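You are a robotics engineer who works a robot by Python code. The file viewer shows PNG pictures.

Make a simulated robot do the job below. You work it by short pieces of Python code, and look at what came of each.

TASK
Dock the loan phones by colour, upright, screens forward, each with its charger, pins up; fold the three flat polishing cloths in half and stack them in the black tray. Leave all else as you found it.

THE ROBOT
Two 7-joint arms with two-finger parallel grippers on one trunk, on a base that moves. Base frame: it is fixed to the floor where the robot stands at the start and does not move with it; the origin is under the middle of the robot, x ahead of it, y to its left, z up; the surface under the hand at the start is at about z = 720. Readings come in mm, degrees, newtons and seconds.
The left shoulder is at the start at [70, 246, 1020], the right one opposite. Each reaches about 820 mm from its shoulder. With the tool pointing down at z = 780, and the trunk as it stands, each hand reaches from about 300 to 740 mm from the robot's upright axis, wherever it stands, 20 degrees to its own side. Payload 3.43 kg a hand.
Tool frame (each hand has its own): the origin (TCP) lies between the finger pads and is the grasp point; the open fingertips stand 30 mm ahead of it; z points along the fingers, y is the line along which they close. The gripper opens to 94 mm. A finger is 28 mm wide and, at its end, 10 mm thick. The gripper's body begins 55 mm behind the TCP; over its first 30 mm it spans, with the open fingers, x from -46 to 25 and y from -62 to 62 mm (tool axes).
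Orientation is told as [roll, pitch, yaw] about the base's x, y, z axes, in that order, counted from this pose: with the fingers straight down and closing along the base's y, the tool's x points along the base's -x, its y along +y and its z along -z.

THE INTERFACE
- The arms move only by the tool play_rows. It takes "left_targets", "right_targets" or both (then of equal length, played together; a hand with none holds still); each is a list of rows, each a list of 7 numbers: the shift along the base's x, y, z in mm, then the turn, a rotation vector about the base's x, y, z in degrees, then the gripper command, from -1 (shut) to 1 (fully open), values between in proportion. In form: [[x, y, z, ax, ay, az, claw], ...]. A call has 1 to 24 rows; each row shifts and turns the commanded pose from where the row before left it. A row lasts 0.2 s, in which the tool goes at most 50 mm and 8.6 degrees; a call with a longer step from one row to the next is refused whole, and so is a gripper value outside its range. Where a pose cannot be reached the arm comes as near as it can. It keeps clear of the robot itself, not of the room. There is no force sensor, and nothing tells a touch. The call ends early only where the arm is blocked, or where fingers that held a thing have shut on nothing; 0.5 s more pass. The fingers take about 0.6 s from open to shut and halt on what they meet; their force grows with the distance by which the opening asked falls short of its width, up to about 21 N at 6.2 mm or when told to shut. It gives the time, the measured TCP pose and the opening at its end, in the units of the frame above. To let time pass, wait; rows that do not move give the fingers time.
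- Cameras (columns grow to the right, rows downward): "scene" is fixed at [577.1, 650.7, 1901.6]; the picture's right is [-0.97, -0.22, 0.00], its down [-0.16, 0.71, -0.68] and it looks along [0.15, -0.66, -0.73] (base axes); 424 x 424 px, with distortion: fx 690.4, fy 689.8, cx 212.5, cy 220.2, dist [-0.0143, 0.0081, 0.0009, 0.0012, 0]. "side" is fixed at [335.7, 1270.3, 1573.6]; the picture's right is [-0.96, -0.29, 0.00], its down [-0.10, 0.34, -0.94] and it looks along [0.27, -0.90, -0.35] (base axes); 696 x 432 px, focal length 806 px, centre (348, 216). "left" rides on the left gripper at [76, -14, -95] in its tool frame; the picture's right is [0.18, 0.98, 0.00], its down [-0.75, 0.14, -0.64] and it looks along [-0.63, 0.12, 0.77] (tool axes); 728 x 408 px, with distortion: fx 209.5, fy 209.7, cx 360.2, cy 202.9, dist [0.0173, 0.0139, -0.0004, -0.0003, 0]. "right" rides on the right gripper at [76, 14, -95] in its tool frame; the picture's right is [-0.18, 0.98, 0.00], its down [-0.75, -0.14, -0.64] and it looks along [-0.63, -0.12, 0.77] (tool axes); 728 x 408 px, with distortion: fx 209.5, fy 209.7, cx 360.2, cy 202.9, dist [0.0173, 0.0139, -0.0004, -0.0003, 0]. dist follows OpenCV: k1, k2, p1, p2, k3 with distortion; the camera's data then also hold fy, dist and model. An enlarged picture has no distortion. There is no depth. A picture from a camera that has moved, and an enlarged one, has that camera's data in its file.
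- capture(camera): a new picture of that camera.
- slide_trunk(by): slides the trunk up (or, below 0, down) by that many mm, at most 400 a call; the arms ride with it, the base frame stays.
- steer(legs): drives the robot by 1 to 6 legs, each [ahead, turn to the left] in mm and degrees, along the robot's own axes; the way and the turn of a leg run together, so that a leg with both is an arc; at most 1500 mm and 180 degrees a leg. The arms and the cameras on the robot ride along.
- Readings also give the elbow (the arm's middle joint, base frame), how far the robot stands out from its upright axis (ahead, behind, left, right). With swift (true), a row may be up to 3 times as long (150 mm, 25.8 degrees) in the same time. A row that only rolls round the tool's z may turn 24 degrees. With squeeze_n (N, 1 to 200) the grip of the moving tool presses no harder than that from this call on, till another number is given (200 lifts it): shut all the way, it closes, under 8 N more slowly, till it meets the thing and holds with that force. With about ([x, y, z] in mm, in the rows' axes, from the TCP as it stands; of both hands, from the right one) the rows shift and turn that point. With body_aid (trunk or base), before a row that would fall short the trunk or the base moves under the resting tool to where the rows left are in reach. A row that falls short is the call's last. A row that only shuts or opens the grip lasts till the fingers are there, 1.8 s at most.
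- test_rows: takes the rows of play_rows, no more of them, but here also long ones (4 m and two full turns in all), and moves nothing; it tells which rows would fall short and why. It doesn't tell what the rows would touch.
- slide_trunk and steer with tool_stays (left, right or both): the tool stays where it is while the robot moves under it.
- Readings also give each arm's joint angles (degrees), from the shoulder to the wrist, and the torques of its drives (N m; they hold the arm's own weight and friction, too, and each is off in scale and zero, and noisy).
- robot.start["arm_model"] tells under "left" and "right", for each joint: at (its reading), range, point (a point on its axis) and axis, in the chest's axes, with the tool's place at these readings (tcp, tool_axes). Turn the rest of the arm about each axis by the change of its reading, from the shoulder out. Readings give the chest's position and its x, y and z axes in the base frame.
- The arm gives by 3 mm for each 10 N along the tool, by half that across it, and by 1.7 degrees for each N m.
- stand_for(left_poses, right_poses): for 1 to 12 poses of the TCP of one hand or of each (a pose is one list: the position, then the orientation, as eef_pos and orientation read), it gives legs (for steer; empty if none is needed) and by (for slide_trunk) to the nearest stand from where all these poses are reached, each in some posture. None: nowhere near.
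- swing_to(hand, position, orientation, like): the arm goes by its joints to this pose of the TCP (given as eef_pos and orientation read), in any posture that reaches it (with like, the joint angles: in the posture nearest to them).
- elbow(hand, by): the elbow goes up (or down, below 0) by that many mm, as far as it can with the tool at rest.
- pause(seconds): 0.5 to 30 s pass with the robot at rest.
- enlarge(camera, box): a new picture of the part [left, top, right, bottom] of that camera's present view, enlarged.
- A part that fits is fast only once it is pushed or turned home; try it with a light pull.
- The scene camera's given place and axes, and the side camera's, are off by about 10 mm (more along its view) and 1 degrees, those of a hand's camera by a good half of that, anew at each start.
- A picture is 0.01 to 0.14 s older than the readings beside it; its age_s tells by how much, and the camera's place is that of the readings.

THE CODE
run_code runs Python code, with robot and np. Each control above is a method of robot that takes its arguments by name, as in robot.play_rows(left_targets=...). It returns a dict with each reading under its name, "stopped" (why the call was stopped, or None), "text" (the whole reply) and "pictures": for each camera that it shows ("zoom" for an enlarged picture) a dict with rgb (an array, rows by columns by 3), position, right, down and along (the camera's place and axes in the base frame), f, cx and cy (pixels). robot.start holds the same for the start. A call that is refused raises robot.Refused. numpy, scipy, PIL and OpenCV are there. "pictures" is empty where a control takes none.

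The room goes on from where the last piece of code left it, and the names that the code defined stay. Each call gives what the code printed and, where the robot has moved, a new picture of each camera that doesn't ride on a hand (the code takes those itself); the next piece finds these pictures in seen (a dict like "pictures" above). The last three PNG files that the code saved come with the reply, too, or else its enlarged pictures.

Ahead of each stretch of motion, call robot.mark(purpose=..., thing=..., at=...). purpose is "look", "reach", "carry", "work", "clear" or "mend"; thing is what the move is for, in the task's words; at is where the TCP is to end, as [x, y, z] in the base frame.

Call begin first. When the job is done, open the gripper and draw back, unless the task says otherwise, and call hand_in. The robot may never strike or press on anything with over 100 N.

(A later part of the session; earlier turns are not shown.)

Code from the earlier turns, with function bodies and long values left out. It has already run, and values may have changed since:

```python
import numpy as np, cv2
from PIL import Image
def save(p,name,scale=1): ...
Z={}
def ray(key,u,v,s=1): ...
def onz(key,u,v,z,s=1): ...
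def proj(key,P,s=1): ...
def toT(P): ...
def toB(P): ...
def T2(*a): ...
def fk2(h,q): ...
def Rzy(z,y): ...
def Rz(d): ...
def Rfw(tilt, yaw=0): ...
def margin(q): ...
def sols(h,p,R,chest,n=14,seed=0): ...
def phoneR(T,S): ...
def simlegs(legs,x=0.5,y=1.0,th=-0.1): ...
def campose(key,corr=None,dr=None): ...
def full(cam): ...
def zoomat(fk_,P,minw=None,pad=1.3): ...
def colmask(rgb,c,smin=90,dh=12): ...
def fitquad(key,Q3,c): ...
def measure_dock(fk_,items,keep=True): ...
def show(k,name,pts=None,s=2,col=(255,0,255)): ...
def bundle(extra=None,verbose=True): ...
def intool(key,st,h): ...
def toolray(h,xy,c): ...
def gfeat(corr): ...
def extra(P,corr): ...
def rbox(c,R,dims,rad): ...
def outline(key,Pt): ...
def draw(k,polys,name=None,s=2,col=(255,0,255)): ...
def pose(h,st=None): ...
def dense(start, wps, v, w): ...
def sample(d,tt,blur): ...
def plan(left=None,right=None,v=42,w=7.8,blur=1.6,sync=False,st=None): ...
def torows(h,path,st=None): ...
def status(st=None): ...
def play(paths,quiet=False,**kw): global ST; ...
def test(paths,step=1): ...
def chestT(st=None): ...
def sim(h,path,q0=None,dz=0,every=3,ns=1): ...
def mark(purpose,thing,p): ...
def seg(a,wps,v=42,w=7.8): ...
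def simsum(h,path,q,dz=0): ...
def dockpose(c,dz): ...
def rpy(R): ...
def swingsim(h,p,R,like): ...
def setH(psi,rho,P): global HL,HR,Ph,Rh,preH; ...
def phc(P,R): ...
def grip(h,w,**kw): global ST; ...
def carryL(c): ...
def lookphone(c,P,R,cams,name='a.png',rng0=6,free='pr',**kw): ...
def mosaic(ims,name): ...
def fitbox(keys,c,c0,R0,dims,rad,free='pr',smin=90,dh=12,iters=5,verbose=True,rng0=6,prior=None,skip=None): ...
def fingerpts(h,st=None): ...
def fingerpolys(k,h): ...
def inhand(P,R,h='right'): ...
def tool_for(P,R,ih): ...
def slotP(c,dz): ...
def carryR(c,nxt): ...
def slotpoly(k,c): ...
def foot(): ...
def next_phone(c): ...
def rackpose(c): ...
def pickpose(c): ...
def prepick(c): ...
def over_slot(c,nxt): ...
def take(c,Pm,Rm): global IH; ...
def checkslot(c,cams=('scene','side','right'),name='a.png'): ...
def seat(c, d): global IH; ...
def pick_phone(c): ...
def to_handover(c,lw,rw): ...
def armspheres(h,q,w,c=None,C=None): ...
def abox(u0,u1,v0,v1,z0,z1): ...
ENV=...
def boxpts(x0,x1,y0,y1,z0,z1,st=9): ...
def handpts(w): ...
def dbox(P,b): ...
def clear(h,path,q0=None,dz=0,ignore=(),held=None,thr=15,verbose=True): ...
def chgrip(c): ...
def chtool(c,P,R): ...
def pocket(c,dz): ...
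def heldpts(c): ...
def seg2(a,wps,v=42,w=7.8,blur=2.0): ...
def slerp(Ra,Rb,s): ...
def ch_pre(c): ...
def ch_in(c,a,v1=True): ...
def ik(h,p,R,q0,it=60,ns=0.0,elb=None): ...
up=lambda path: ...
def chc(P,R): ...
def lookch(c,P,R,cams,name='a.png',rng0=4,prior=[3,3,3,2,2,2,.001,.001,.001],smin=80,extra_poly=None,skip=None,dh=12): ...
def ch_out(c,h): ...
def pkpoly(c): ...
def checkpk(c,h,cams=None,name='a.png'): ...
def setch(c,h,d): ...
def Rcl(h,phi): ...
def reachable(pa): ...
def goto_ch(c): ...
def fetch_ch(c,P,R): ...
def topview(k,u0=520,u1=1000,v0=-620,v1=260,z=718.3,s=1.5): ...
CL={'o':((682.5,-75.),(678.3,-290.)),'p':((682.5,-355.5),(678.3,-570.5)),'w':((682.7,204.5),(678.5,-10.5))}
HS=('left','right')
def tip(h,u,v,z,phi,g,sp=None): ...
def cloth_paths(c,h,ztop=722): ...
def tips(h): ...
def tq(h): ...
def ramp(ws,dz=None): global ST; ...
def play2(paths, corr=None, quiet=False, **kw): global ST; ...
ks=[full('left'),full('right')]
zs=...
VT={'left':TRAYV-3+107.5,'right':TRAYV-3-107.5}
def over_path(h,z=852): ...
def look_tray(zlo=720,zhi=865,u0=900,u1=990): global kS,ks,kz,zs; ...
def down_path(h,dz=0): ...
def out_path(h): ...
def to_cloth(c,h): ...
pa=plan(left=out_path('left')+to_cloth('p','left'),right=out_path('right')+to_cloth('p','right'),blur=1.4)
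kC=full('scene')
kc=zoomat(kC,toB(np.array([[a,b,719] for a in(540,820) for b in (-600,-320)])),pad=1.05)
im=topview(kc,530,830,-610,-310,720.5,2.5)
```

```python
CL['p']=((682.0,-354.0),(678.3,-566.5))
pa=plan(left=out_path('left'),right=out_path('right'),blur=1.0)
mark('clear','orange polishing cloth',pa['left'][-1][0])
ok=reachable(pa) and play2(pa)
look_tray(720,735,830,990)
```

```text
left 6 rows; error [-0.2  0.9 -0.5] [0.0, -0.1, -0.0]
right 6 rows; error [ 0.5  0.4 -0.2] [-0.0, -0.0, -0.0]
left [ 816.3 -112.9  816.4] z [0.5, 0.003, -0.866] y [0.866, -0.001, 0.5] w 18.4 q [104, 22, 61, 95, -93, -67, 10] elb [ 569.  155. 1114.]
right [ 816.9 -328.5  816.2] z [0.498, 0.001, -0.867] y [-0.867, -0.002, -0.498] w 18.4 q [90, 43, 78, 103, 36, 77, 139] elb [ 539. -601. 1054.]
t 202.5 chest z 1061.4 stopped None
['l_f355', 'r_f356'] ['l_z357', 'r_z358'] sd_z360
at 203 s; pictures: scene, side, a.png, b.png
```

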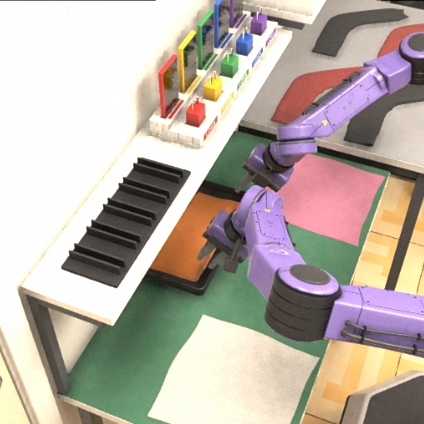

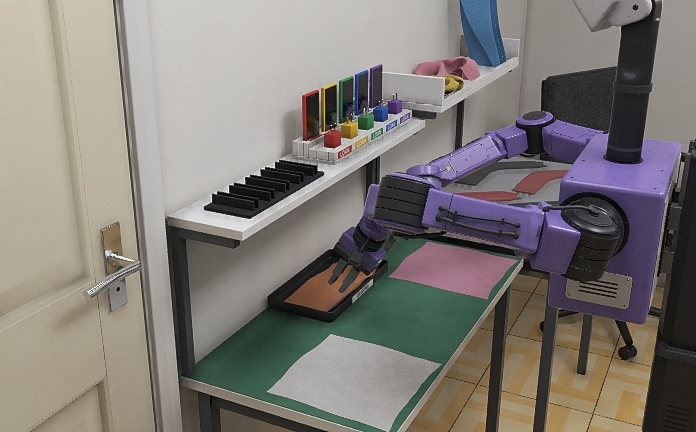

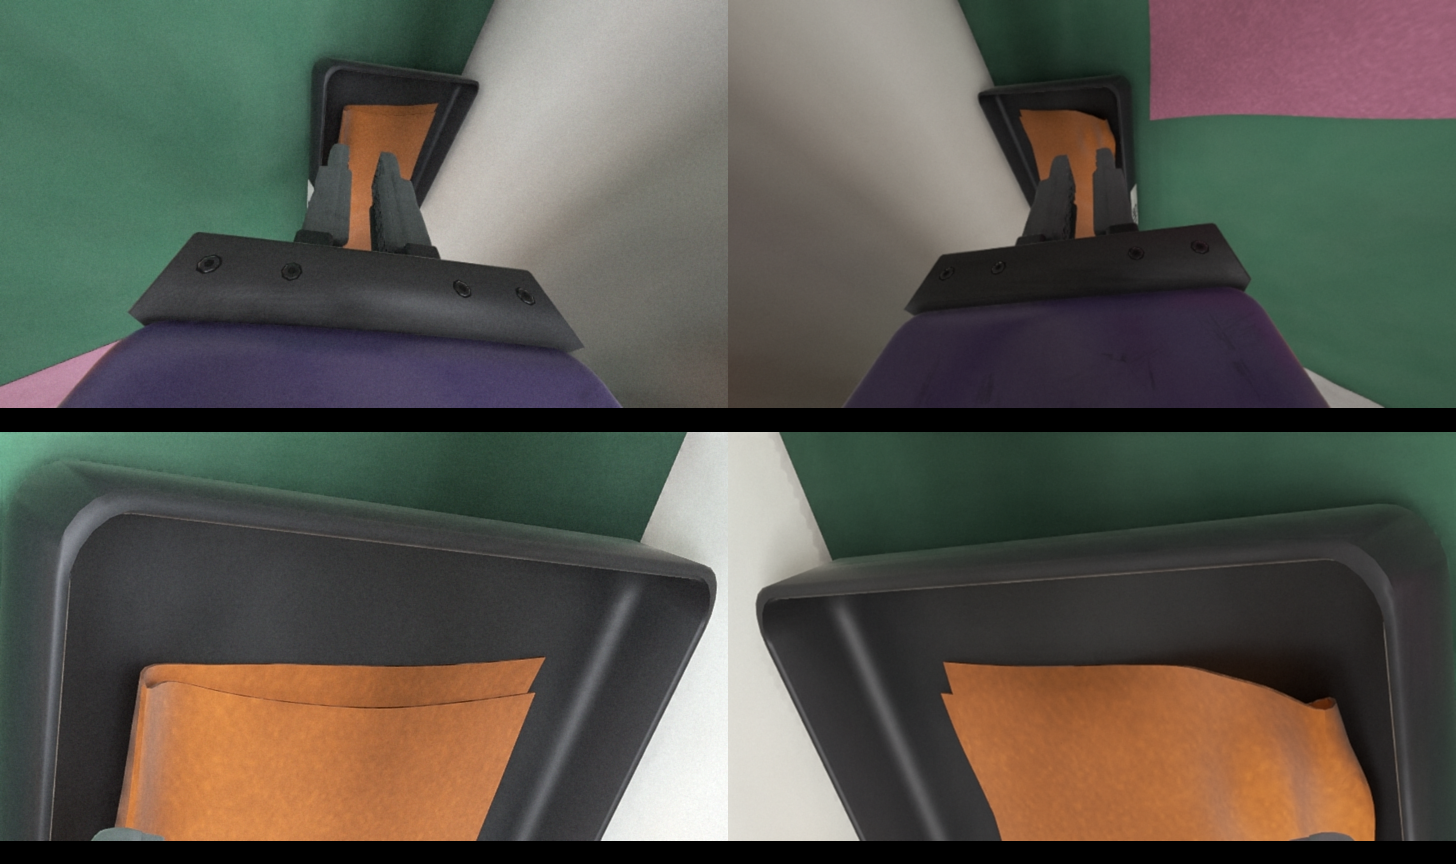

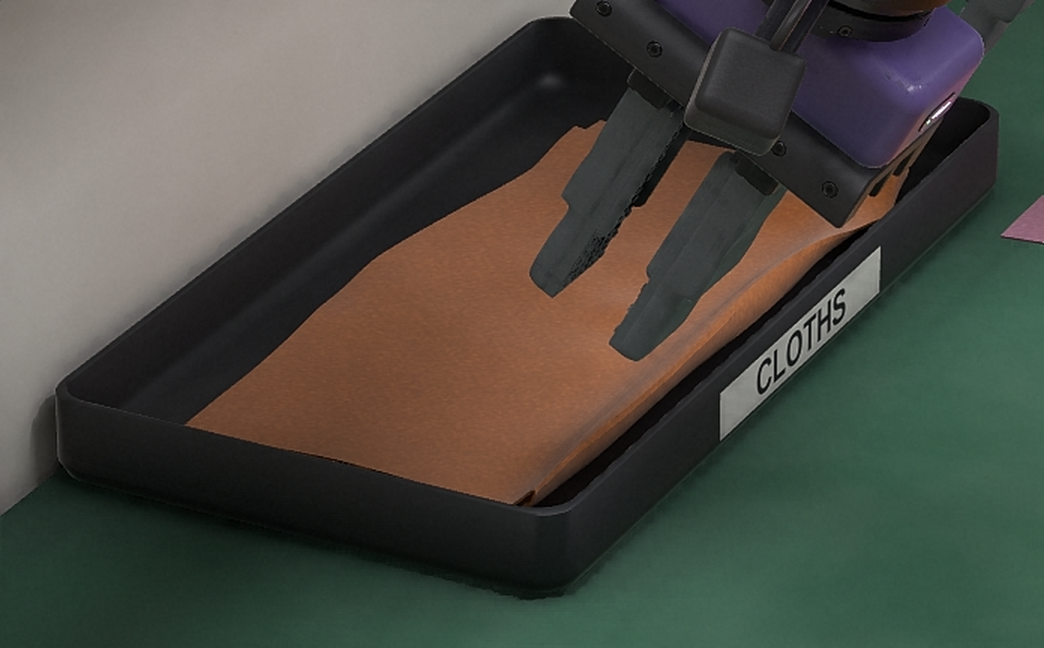

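```python
for n,k,u,v in [('L low corner','l_z357',545,657-432),('L up corner','l_z357',535,693-432),('L fold','l_z357',143,670-432),('R up','r_z358',943-728,662-432),('R low','r_z358',942-728,693-432)]: print(n,toT(onz(k,u,v,724)))
print('R fold',[toT(onz('r_z358',1335-728,700-432,z)) for z in (725,735,745)])
pa=plan(left=to_cloth('p','left'),right=to_cloth('p','right'),blur=1.6)
for h in HS: clear(h,pa[h],thr=30)
mark('reach','pink polishing cloth',pa['left'][-1][0])
ok=reachable(pa) and play2(pa)
def look_pinch():
    global ks,zs
    for h in HS: print(h,tips(h),np.round(tq(h),1))
    ks=[full('left'),full('right')]
    zs=[zoomat(k,toB(np.array([[tips(h)[0]+a,tips(h)[1]+b,c] for a in(-60,60) for b in (-25,25) for c in (718,750)])),pad=1.1) for k,h in zip(ks,HS)]
    mosaic([Z[k]['rgb'] for k in ks+zs],'a.png'); print(ks,zs)
look_pinch()
kS=full('side'); kz=zoomat(kS,toB(np.array([[a,b,c] for a in(820,990) for b in (-370,-60) for c in (718,750)])),pad=1.05); save(Z[kz],'b.png',1.5); print(kz)
```

```text
L low corner [963.  -89.9 724. ]
L up corner [964.7 -98.8 724. ]
L fold [849.6 -95.5 724. ]
R up [ 953.5 -347.4  724. ]
R low [ 958.1 -339.8  724. ]
R fold [array([ 845. , -339.6,  725. ]), array([ 839.5, -343.4,  735. ]), array([ 833.9, -347.3,  745. ])]
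  left 14 rows; min [ 82. -19.  61.  55. -93. -91.  10.] max [104.  22.  75.  95. -55. -67.  12.] dq 7.0 err 0.0
     close: [('table', 'hand', 1, 13)]
  right 14 rows; min [ 89.  43.  70. 103.  36.  77.  95.] max [ 94.  80.  79. 111.  59.  90. 139.] dq 7.0 err 0.0
     close: [('table', 'hand', 1, 13), ('nbtable', 'hand', 24, 10)]
left 14 rows; error [ 0.2 -0.3  2.7] [-0.1, -0.3, 0.24]
right 14 rows; error [-0.2 -0.   2.6] [-0.4, -0.1, -0.06]
left [ 682.2 -354.3  751.5] z [0.005, -0.002, -1.0] y [1.0, 0.004, 0.005] w 50.1 q [88, -20, 68, 55, -55, -85, 8] elb [ 560.  -57. 1040.]
right [ 678.1 -566.5  751.4] z [0.002, -0.007, -1.0] y [-1.0, 0.001, -0.002] w 49.9 q [91, 79, 69, 108, 59, 84, 97] elb [ 394. -704. 1053.]
t 205.6 chest z 1062.1 stopped None
left [ 682.3 -354.4  721.5] [12.5 -2.6  5.5 -2.2  0.3  0.   0.2]
right [ 678.1 -566.8  721.4] [ 7.5 -1.1  5.2  1.1  0.7  0.3 -0.1]
['l_f361', 'r_f362'] ['l_z363', 'r_z364']
sd_z366
at 206 s; pictures: scene, side, a.png, b.png
```

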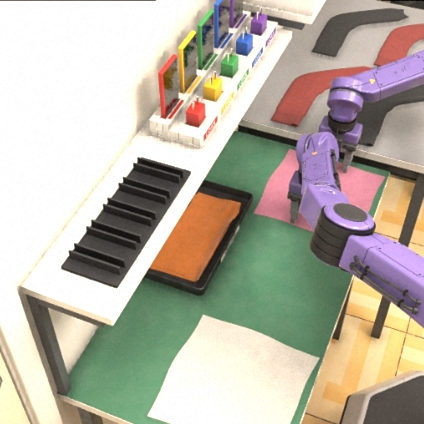

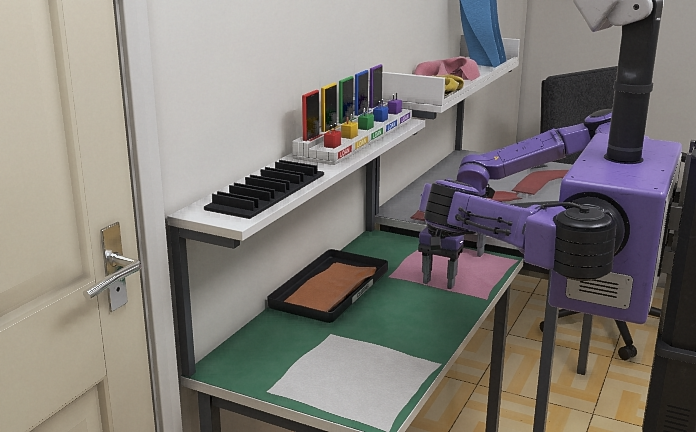

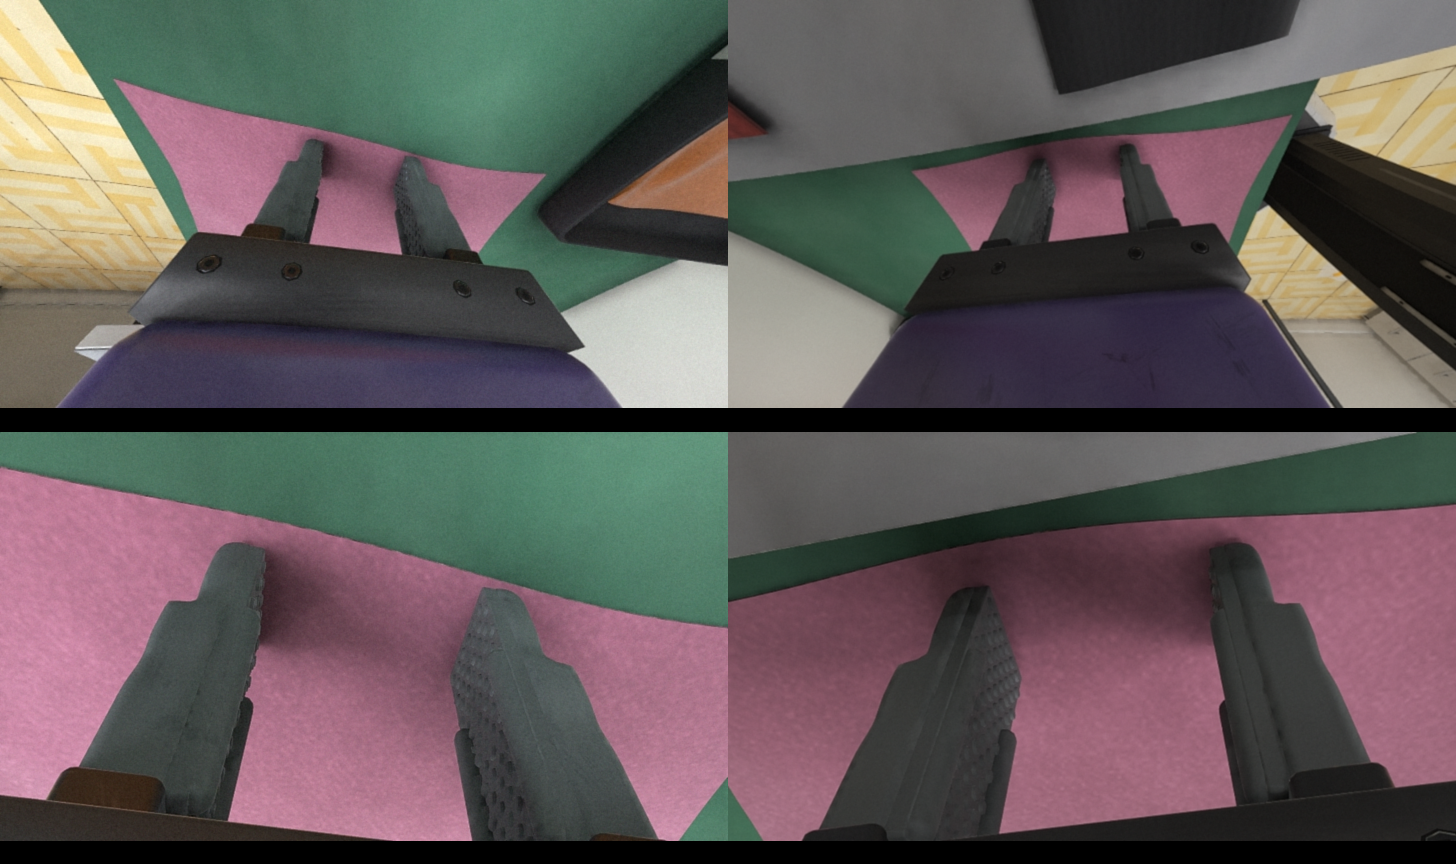

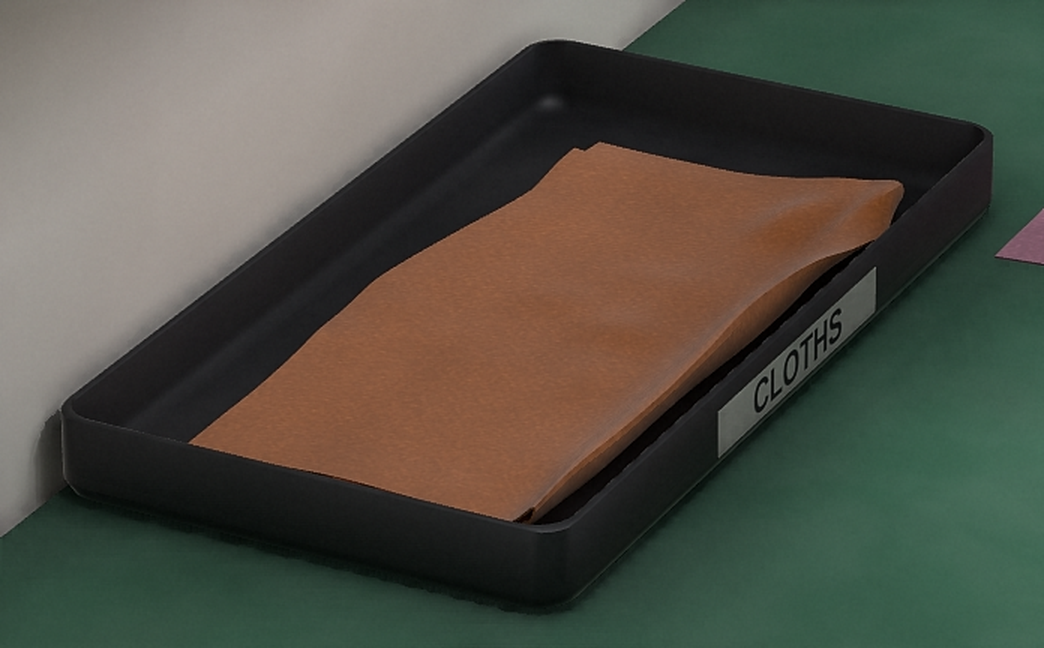

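```python
for n,k,u,v in [('nl','l_f361',114,79),('fl','l_f361',546,174),('fr','r_f362',913-728,171),('nr','r_f362',1292-728,115)]: print(n,toT(onz(k,u,v,721)))
ramp([44,38,32,26,20,13,6,0])
look_pinch()
```

```text
nl [ 557.8 -329.1  721. ]
fl [ 805.  -335.8  721. ]
fr [ 798.1 -586.5  721. ]
nr [ 552.  -580.3  721. ]
left [ 682.  -354.4  721.4] w 2.1 [-2.  -0.5 -2.9 -0.5  0.2 -0.3 -0. ]
right [ 678.8 -565.8  721.4] w 2.1 [-5.2  0.  -0.8  1.   0.1  0.3 -0. ]
208.1 None
left [ 682.  -354.4  721.4] [12.7 -1.4  5.3 -1.7  0.3 -0.2  0.2]
right [ 678.8 -565.8  721.4] [ 8.1 -0.2  4.9  0.6  0.1  0.4 -0.2]
['l_f367', 'r_f368'] ['l_z369', 'r_z370']
at 208 s; pictures: scene, side, a.png
```

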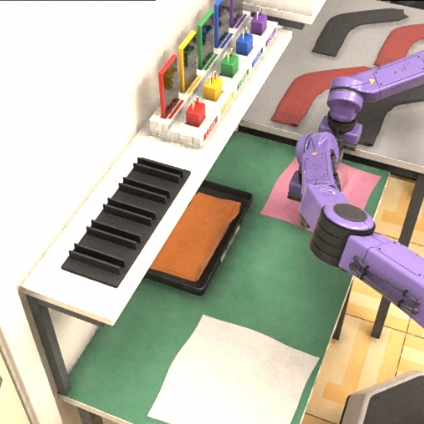

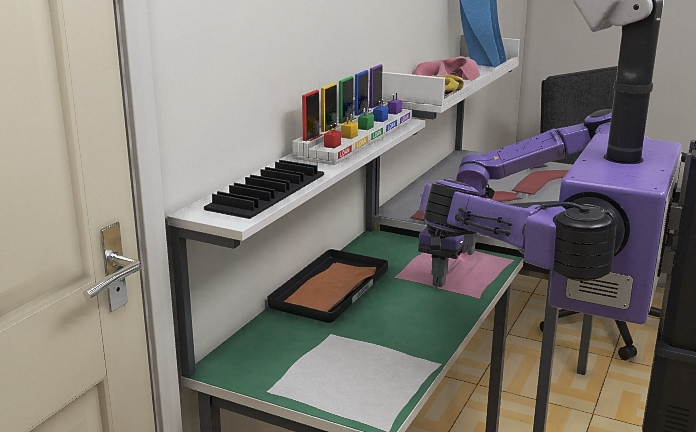

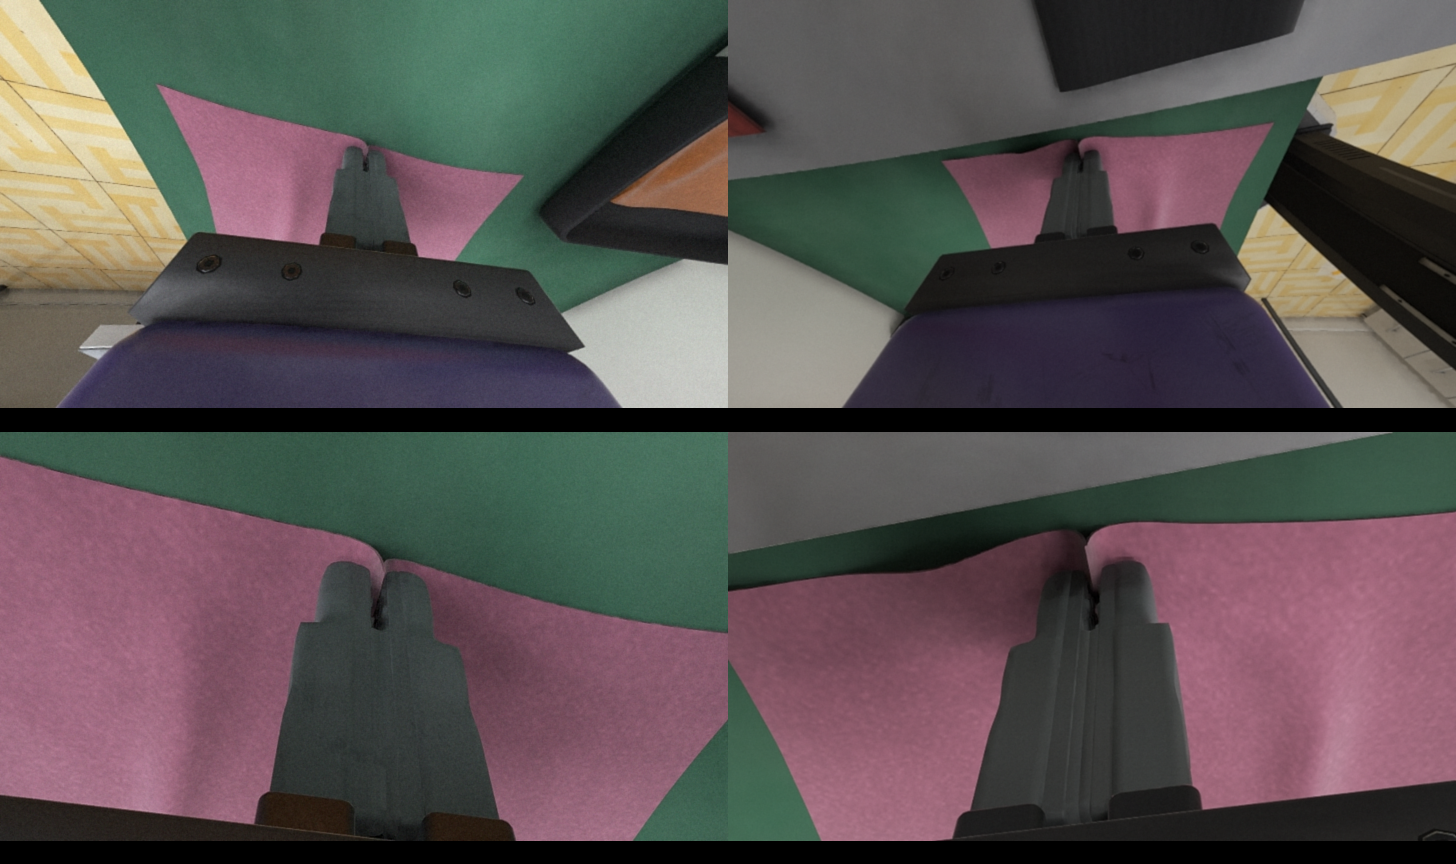

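```python
def lift_path(h,dv=0):
    u,v,_=tips(h); return [tip(h,u,v,760,0,0,12),tip(h,u+2,v,815,8,0,22),tip(h,u+12,v+dv,865,18,0,22)]
pa=plan(left=lift_path('left',15),right=lift_path('right',15))
for h in HS: clear(h,pa[h],thr=30)
mark('work','pink polishing cloth (fold in half)',pa['left'][-1][0])
ok=reachable(pa) and play2(pa,corr={'left':[0,0,2.6],'right':[0,0,2.6]})
def look_hang():
    global ks,zs,kS,kz
    ks=[full('left'),full('right')]
    zs=[zoomat(k,toB(np.array([[tips(h)[0]+a,tips(h)[1]+s*b,c] for a in(-30,30) for b in (0,35) for c in (735,865)])),pad=1.1) for k,h,s in zip(ks,HS,(1,-1))]
    kS=full('side'); kz=zoomat(kS,toB(np.array([[tips(h)[0]+a,tips(h)[1]+s*30,c] for h,s in zip(HS,(1,-1)) for a in(-40,40) for c in (730,880)])),pad=1.1)
    mosaic([Z[k]['rgb'] for k in zs+[kz]],'a.png'); print(zs,kz,[tips(h) for h in HS])
look_hang()
```

```text
left 10 rows; min [ 87. -20.  68.  55. -63. -94.   8.] max [104. -11.  79.  78. -55. -85.  27.] dq 4.0 err 0.0
     close: [('table', 'hand', 7, 0)]
  right 10 rows; min [ 91.  79.  69. 108.  53.  84.  94.] max [105.  91.  77. 125.  60.  93.  98.] dq 3.0 err 0.0
     close: [('table', 'hand', 7, 0), ('nbtable', 'hand', 25, 0)]
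left 10 rows; error [ 0.5 -0.1  0.9] [0.2, 0.4, 0.24]
right 10 rows; error [-1.1 -0.6  0.7] [-0.0, -0.0, -0.16]
left [ 685.2 -339.5  894.4] z [0.302, 0.005, -0.953] y [0.953, 0.003, 0.302] w 2.1 q [110, -12, 74, 78, -58, -88, 24] elb [ 561.  -19. 1150.]
right [ 680.4 -551.4  894.2] z [0.309, -0.001, -0.951] y [-0.951, 0.003, -0.309] w 2.1 q [106, 92, 77, 126, 53, 93, 98] elb [ 330. -717. 1060.]
t 210.7 chest z 1061.5 stopped None
['l_z373', 'r_z374'] sd_z376 [array([ 694.3, -339.4,  865.8]), array([ 689.7, -551.5,  865.7])]
at 211 s; pictures: scene, side, a.png
```

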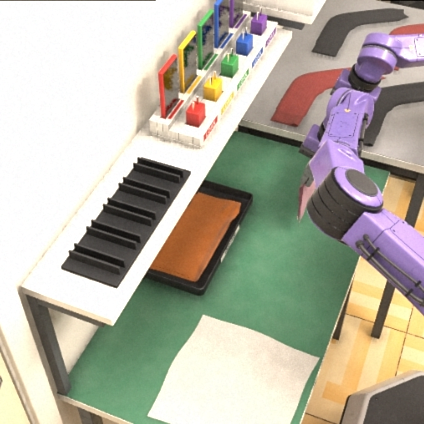

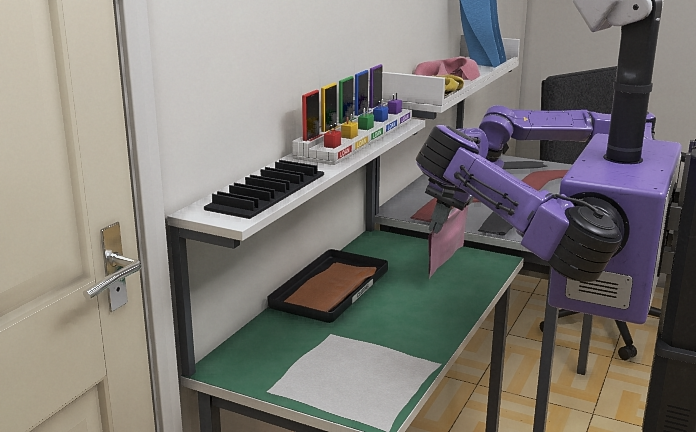

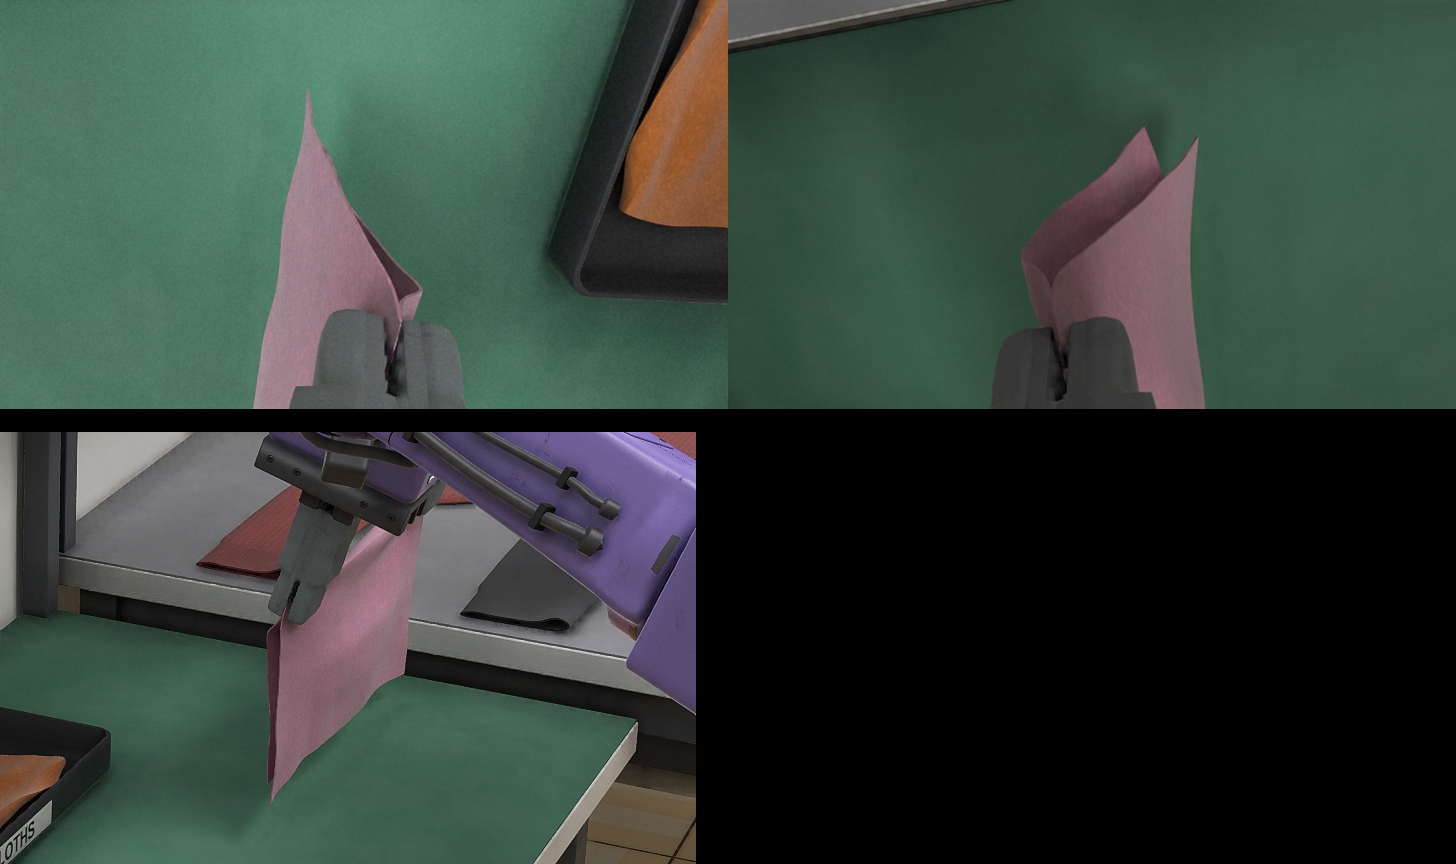

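```python
a=T2(('l_z373',308,90,1),('sd_z376',272,802-432,1)); b=T2(('r_z374',1198-728,138,1),('sd_z376',405,675-432,1)); print(a,b)
print(T2(('l_z373',326,146,1),('sd_z376',268,783-432,1)), toT(onz('r_z374',1144-728,127,b[0][2])))
VT={'left':-221.0+106,'right':-221.0-106}
def over_path(h,z=852,side=0):
    return [tip(h,775,VT[h]+side*45,876,47,0,32),tip(h,850,VT[h],872,57,0,28),tip(h,925,VT[h],z+10,61,0,24),tip(h,966,VT[h],z,61,0,14)]
pa=plan(left=over_path('left',850,-1),right=over_path('right',850,-1),blur=2.2)
for h in HS: clear(h,pa[h],thr=35)
print(np.round([[*(p+30*R[:,2])] for p,R,g in pa['right']]).tolist())
print(reachable(pa))
```

```text
(array([ 699. , -314.1,  747.9]), array([6., 6.])) (array([ 691.3, -559.7,  736.2]), array([1.1, 1.1]))
(array([ 705.8, -326.8,  753.5]), array([5.1, 5.1])) [ 707.  -564.9  736.2]
  left 18 rows; min [ 105.  -12.   51.   78. -129.  -88.   24.] max [117.  22.  74. 113. -58. -54.  40.] dq 8.0 err 0.0
     close: [('wall', 'hand', 19, 17), ('shelf', 'wrist', 30, 17)]
  right 18 rows; min [70. 36. 75. 88. -0. 65. 98.] max [106.  92. 100. 132.  53.  93. 152.] dq 9.0 err 0.0
     close: [('wall', 'hand', 19, 17), ('shelf', 'wrist', 30, 17)]
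[[693.0, -544.0, 866.0], [702.0, -526.0, 867.0], [716.0, -498.0, 868.0], [729.0, -469.0, 870.0], [743.0, -440.0, 871.0], [757.0, -412.0, 873.0], [772.0, -385.0, 875.0], [791.0, -364.0, 875.0], [814.0, -349.0, 874.0], [838.0, -336.0, 872.0], [861.0, -329.0, 870.0], [884.0, -327.0, 866.0], [907.0, -327.0, 863.0], [926.0, -327.0, 859.0], [941.0, -327.0, 856.0], [954.0, -327.0, 853.0], [963.0, -327.0, 851.0], [966.0, -327.0, 850.0]]
True
at 212 s; pictures: scene, side
```

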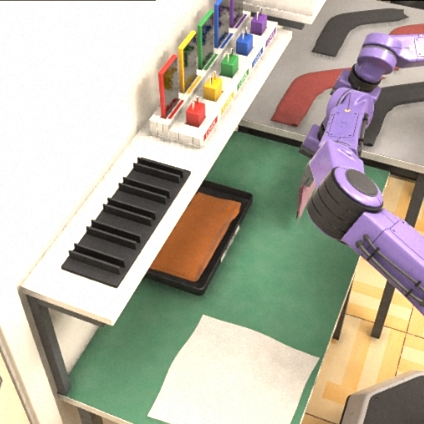

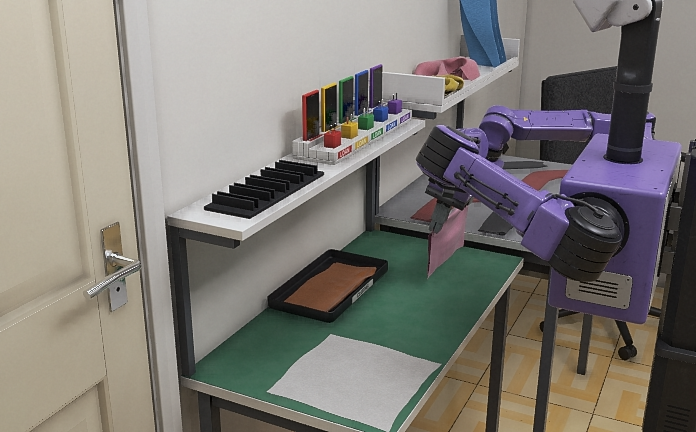

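```python
import time; time.sleep(1.0)
look_hang()
```

```text
['l_z379', 'r_z380'] sd_z382 [array([ 694.3, -339.4,  865.8]), array([ 689.7, -551.5,  865.7])]
at 212 s; pictures: a.png
```

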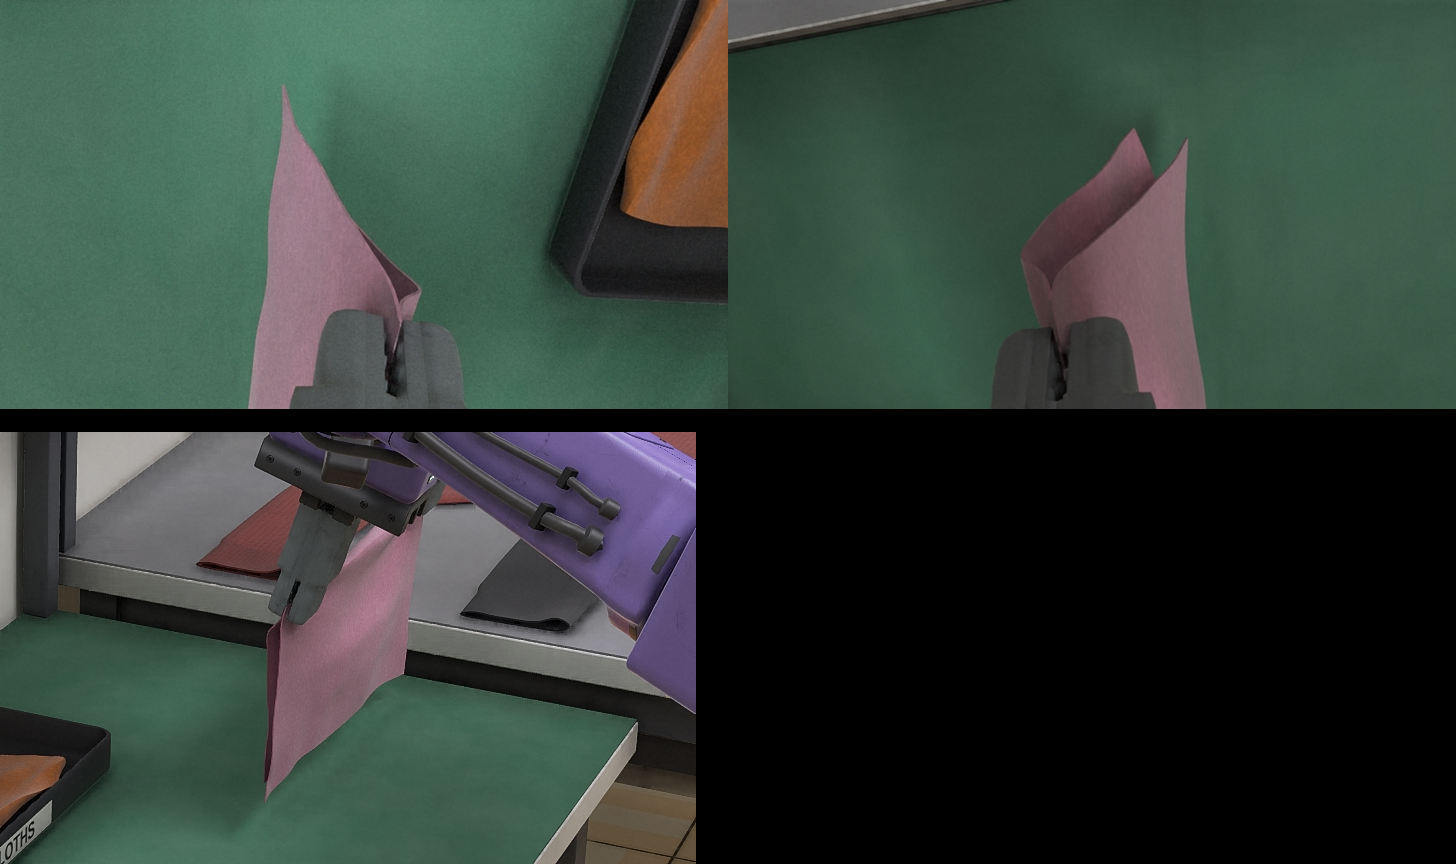

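```python
def onV(k,u,v,V,s=1):
    o,d=ray(k,u,v,s); o=toT(o); d=toT(d); return o+d*(V-o[1])/d[1]
for V in (-310,-315,-320): print('near-left',onV('sd_z382',265,800-432,V),onV('l_z379',284,85,V))
for V in (-560,-565,-570): print('near-right',onV('sd_z382',405,675-432,V),onV('r_z380',1187-728,139,V))
print([proj('sd_z382',toB(tips(h)[None])) for h in HS])
```

```text
near-left [ 695.9 -310.   749.8] [ 694.5 -310.   761.3]
near-left [ 697.7 -315.   747.3] [ 700.6 -315.   735.2]
near-left [ 699.5 -320.   744.7] [ 706.7 -320.   709.2]
near-right [ 692.5 -560.   736.3] [ 693.7 -560.   736. ]
near-right [ 694.1 -565.   734.1] [ 689.1 -565.   754.6]
near-right [ 695.7 -570.   731.9] [ 684.5 -570.   773.1]
[array([[293. , 173.8]]), array([[415.6,  66.4]])]
at 212 s; pictures: none, as the robot has not moved
```

```python
for n,k,u,v in [('nl','l_f367',157,84),('fl','l_f367',523,176),('fr','r_f368',943-728,161),('nr','r_f368',1273-728,124)]: print(n,toT(onz(k,u,v,721)))
def over_path(h,z=862,side=0):
    return [tip(h,770,VT[h]+side*45,888,47,0,32),tip(h,850,VT[h],886,58,0,28),tip(h,925,VT[h],z+12,63,0,22),tip(h,962,VT[h],z,64,0,12)]
pa=plan(left=over_path('left',862,-1),right=over_path('right',862,-1),blur=2.2)
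for h in HS: clear(h,pa[h],thr=40)
mark('carry','pink polishing cloth',pa['left'][-1][0])
ok=reachable(pa) and play2(pa)
time.sleep(1.5)
look_tray(720,870)
```

```text
nl [ 575.5 -325.9  721. ]
fl [ 790.9 -340.2  721. ]
fr [ 773.1 -589.3  721. ]
nr [ 561.  -576.2  721. ]
  left 19 rows; min [ 106.  -12.   51.   78. -133.  -88.   24.] max [118.  22.  74. 114. -58. -57.  40.] dq 7.0 err 0.0
     close: [('wall', 'hand', 24, 18), ('shelf', 'wrist', 34, 18)]
  right 19 rows; min [68. 37. 75. 91. -5. 66. 98.] max [106.  92. 102. 133.  53.  93. 152.] dq 8.0 err 0.0
     close: [('wall', 'hand', 24, 18), ('shelf', 'wrist', 34, 18)]
left 19 rows; error [-0.2  0.3 -0.5] [-0.1, -0.2, -0.06]
right 19 rows; error [ 0.8 -0.1 -0.3] [-0.2, 0.1, -0.06]
left [ 934.9 -114.7  874.7] z [0.9, -0.002, -0.435] y [0.435, 0.001, 0.9] w 2.1 q [105, 13, 51, 82, -133, -57, 35] elb [ 578.  113. 1120.]
right [ 935.9 -327.1  874.9] z [0.898, -0.002, -0.44] y [-0.44, -0.003, -0.898] w 2.1 q [84, 37, 81, 90, 2, 62, 159] elb [ 554. -576. 1033.]
t 216.7 chest z 1062.8 stopped None
['l_f383', 'r_f384'] ['l_z385', 'r_z386'] sd_z388
at 217 s; pictures: scene, side, a.png, b.png
```

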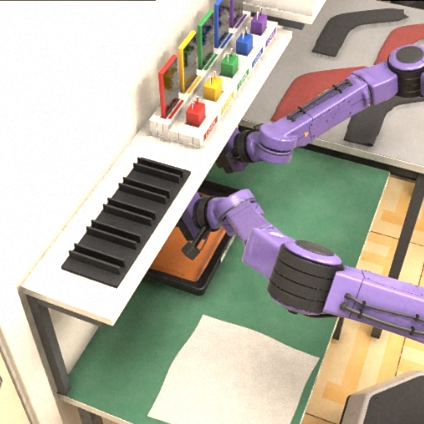

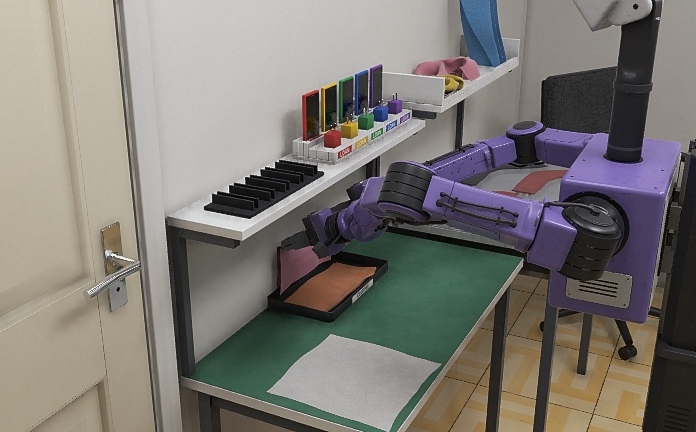

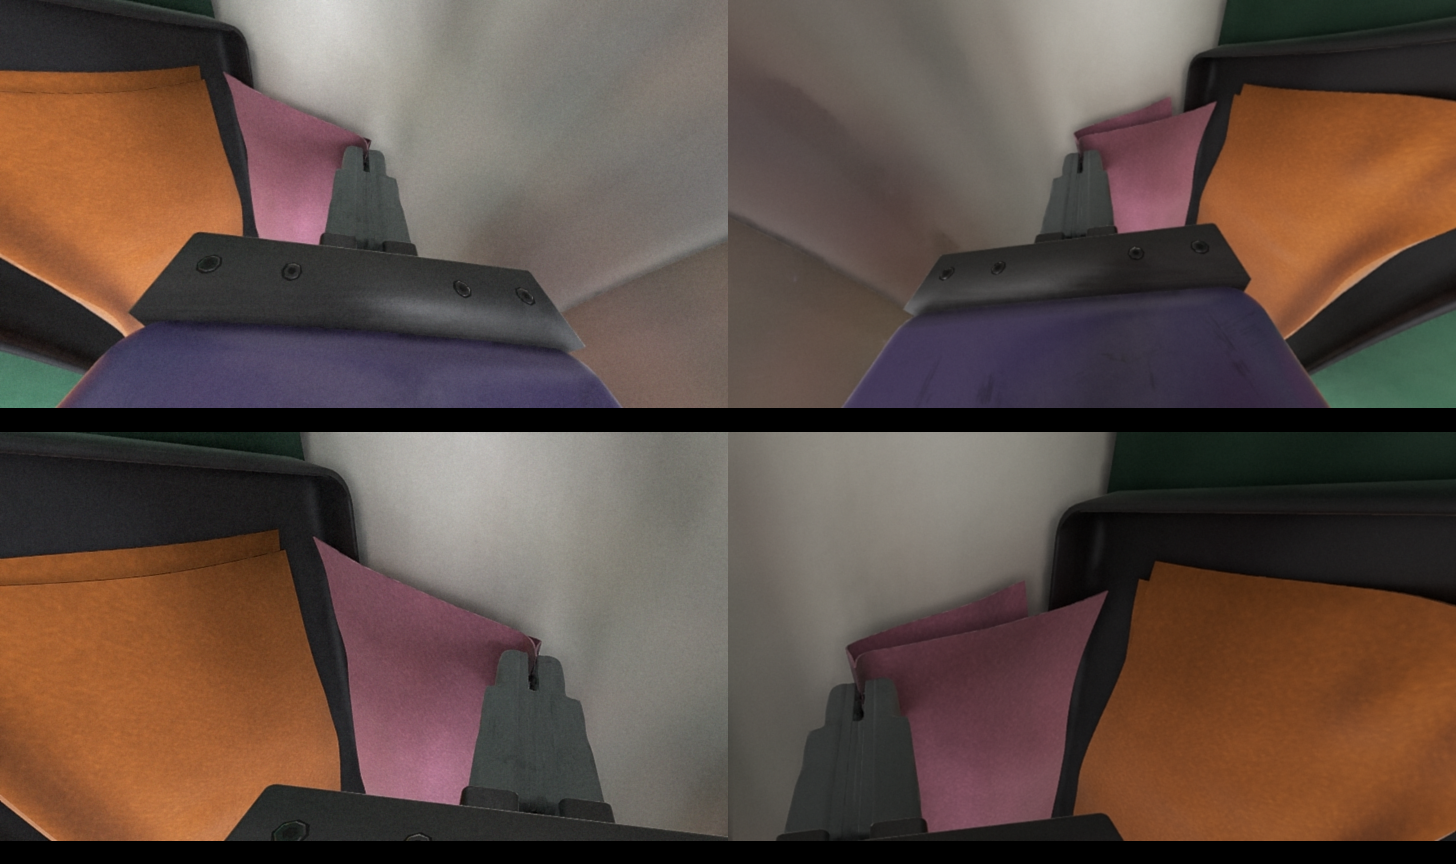

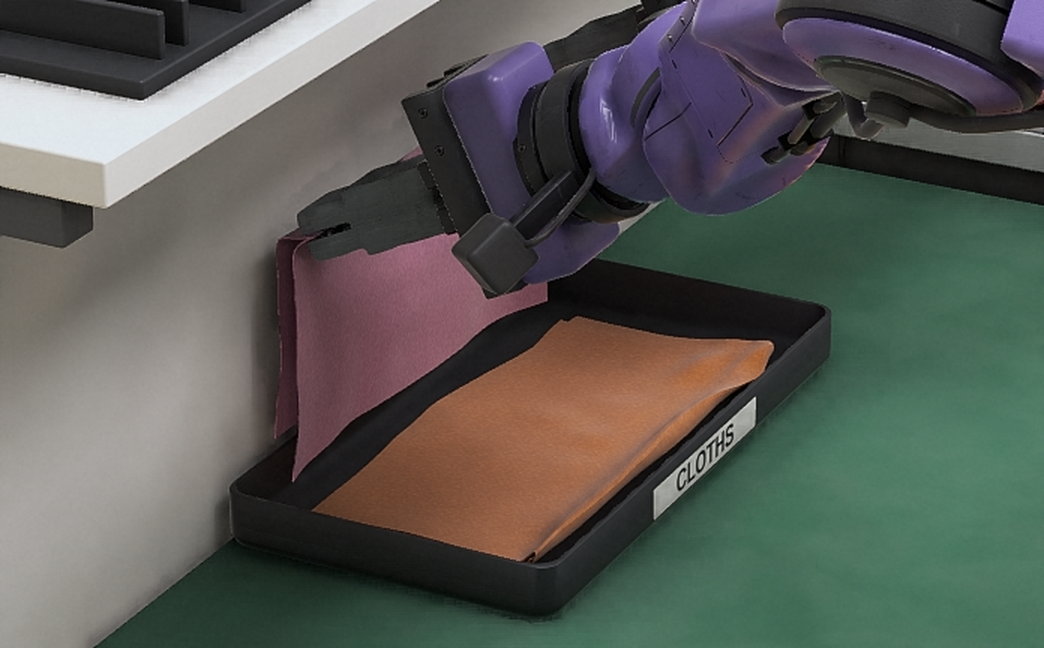

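```python
print('near-left',T2(('l_z385',313,537-432,1),('sd_z388',292,483,1.5)))
for V in (-95,-100,-105): print('far-left',onV('sd_z388',275,438,V,1.5))
print('near-right',T2(('r_z386',1108-728,591-432,1),('sd_z388',547,301,1.5)))
for z in (745,755,765): print('far-right',toT(onz('r_z386',1025-728,581-432,z)), 'near-right',toT(onz('r_z386',1108-728,591-432,z-15)))
print([tips(h) for h in HS])
```

```text
near-left (array([966.6, -88.9, 742.3]), array([0.3, 0.3]))
far-left [978.5 -95.  759.5]
far-left [ 981.7 -100.   756.6]
far-left [ 984.8 -105.   753.7]
near-right (array([ 966.5, -336. ,  734.2]), array([1.1, 1.1]))
far-right [1009.1 -337.1  745. ] near-right [ 971.2 -334.   730. ]
far-right [ 998.3 -341.3  755. ] near-right [ 963.5 -337.9  740. ]
far-right [ 987.6 -345.4  765. ] near-right [ 955.9 -341.9  750. ]
[array([ 961.9, -114.8,  861.6]), array([ 962.8, -327.1,  861.7])]
at 217 s; pictures: none, as the robot has not moved
```

```python
DL=[(957,851,64,1.2),(954,843,64,1.0),(935,822,61,2.2),(905,793,53,2.8),(880,768,43,2.5),(864,753,34,2),(856,748,30,1.3)]
DR=[(957,851,64,1.2),(952,843,64,1.0),(942,822,61,2.2),(914,793,53,2.8),(889,768,43,2.5),(873,753,34,2),(866,748,30,1.3)]
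mk=lambda h,D:[tip(h,u,VT[h],z,f,0,-t) for u,z,f,t in D]
pa=plan(left=mk('left',DL),right=mk('right',DR),blur=1.4)
for h in HS: clear(h,pa[h],thr=30)
mark('carry','pink polishing cloth',pa['left'][-1][0])
ok=reachable(pa) and play2(pa)
look_tray(720,760,830,990)
```

```text
left 15 rows; min [ 105.   12.   47.   82. -135.  -59.    7.] max [107.  13.  51.  89. -91. -51.  40.] dq 7.0 err 0.0
     close: [('trayF', 'hand', 16, 14), ('tray0', 'hand', 22, 14), ('wall', 'hand', 25, 0), ('table', 'hand', 25, 14)]
  right 15 rows; min [ 64.  37.  81.  90.  -5.  62. 125.] max [ 84.  40. 101.  95.  22.  82. 159.] dq 4.0 err 0.0
     close: [('trayF', 'hand', 21, 14), ('tray0', 'hand', 22, 14), ('wall', 'hand', 24, 0), ('table', 'hand', 25, 14), ('trayR', 'hand', 27, 13)]
left 15 rows; error [0.  0.5 0.4] [-0.2, 0.0, -0.06]
right 15 rows; error [-0.8  0.5  0.2] [0.0, -0.1, 0.14]
left [ 841.  -114.5  774.4] z [0.5, -0.004, -0.866] y [0.866, 0.001, 0.5] w 2.1 q [104, 14, 51, 86, -92, -54, 7] elb [ 578.  119. 1113.]
right [ 850.2 -326.5  774.2] z [0.502, 0.001, -0.865] y [-0.865, -0.002, -0.502] w 2.1 q [82, 38, 82, 92, 34, 73, 136] elb [ 549. -580. 1020.]
t 220.8 chest z 1061.1 stopped None
Traceback (most recent call last):
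  File "code91", line 10, in look_tray
    kS=full('side'); kz=zoomat(kS,toB(np.array([[a,b,c] for a in(820,990) for b in (-370,-60) for c in (718,zhi)])),pad=1.05)
                        ~~~~~~^^^^^^^^^^^^^^^^^^^^^^^^^^^^^^^^^^^^^^^^^^^^^^^^^^^^^^^^^^^^^^^^^^^^^^^^^^^^^^^^^^^^^^^^^^^^^^^
  File "code15", line 17, in zoomat
    cam=camof(fk_); H,W=Z[fk_]['rgb'].shape[:2]; uv=proj(fk_,P); c=(uv.min(0)+uv.max(0))/2; e=(uv.max(0)-uv.min(0))*pad
                                                    ~~~~^^^^^^^
  File "code7", line 25, in proj
    p=Z[key]; o,R=campose(key); q=(np.atleast_2d(P)-o)@R
                  ~~~~~~~^^^^^
  File "code15", line 11, in campose
    d=DR if dr is None else dr; Q=rotm([0,0,1],np.radians(d[2])); c0=np.array([800,-400,0.]); o=Q@(o-c0)+c0+[d[0],d[1],0]; R=Q@R
                                                                                                ~^^~~~~~
ValueError: matmul: Input operand 1 has a mismatch in its core dimension 0, with gufunc signature (n?,k),(k,m?)->(n?,m?) (size 3 is different from 4)
at 221 s; pictures: scene, side, 626_zoom.png, 627_zoom.png
```

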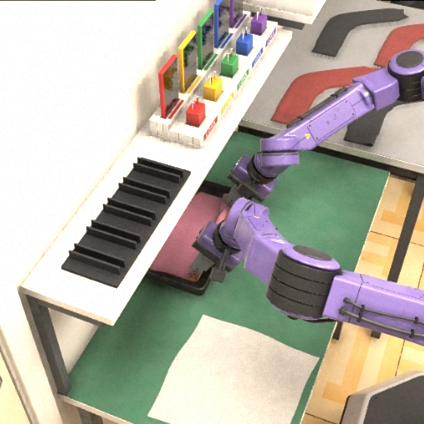

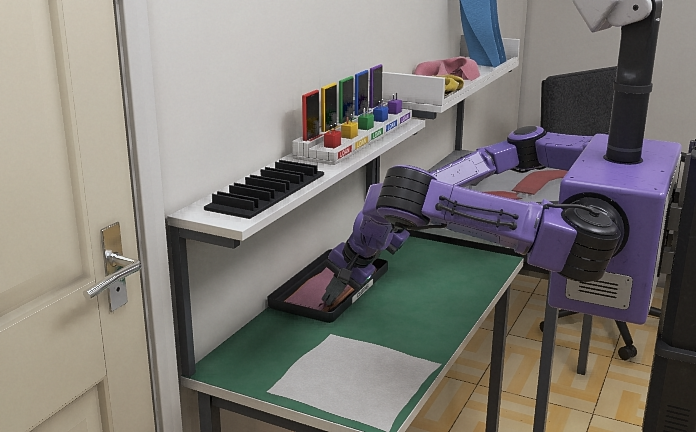

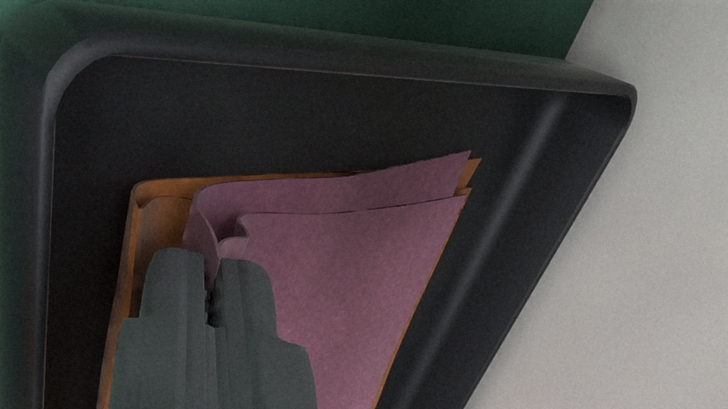

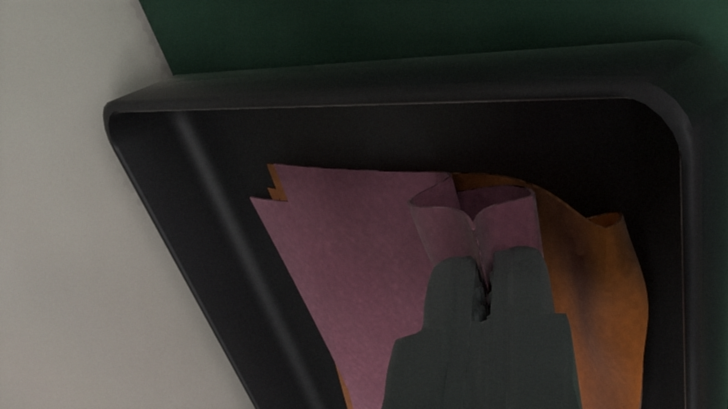

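```python
from scipy.optimize import least_squares
def res(d):
    global DR
    DR=np.array(d); r=[]
    r+=list(onV('sd_z382',265,800-432,-310)-[695.9,-310,749.8]); r+=list(onV('sd_z382',405,675-432,-560)-[692.5,-560,736.3]); r+=list(onV('sd_z388',275,438,-95,1.5)-[978.5,-95,759.5]); r+=list(onV('sd_z388',275,438,-105,1.5)-[984.8,-105,753.7])
    r+=list(T2(('l_z336',267,92,1),('sd_z340',351,793-432,1),('sc_z339',936-728,770-432,1))[0]-[684.2,-51.7,744.5])
    return np.array(r)
s=least_squares(res,[0.1,0.1,0.01],diff_step=None,x_scale=[1,1,.1],jac='3-point'); 
def fit():
    d=np.zeros(3)
    for it in range(6):
        r=res(d); J=np.array([(res(d+e)-res(d-e))/(2*e.sum()) for e in np.diag([3,3,.5])]).T; d=d-np.linalg.lstsq(J,r,rcond=None)[0]
    return d
d=fit(); print(d,np.round(res(d),2)); DR=d
look_tray(720,760,830,990)
```

```text
[-3.5  1.7  0.1] [-0.   0.   0.  -0.   0.   0.1  0.   0.  -0.  -0.   0.  -0.   0.   0.  -0. ]
['l_f394', 'r_f395'] ['l_z396', 'r_z397'] sd_z399
at 221 s; pictures: a.png, b.png
```

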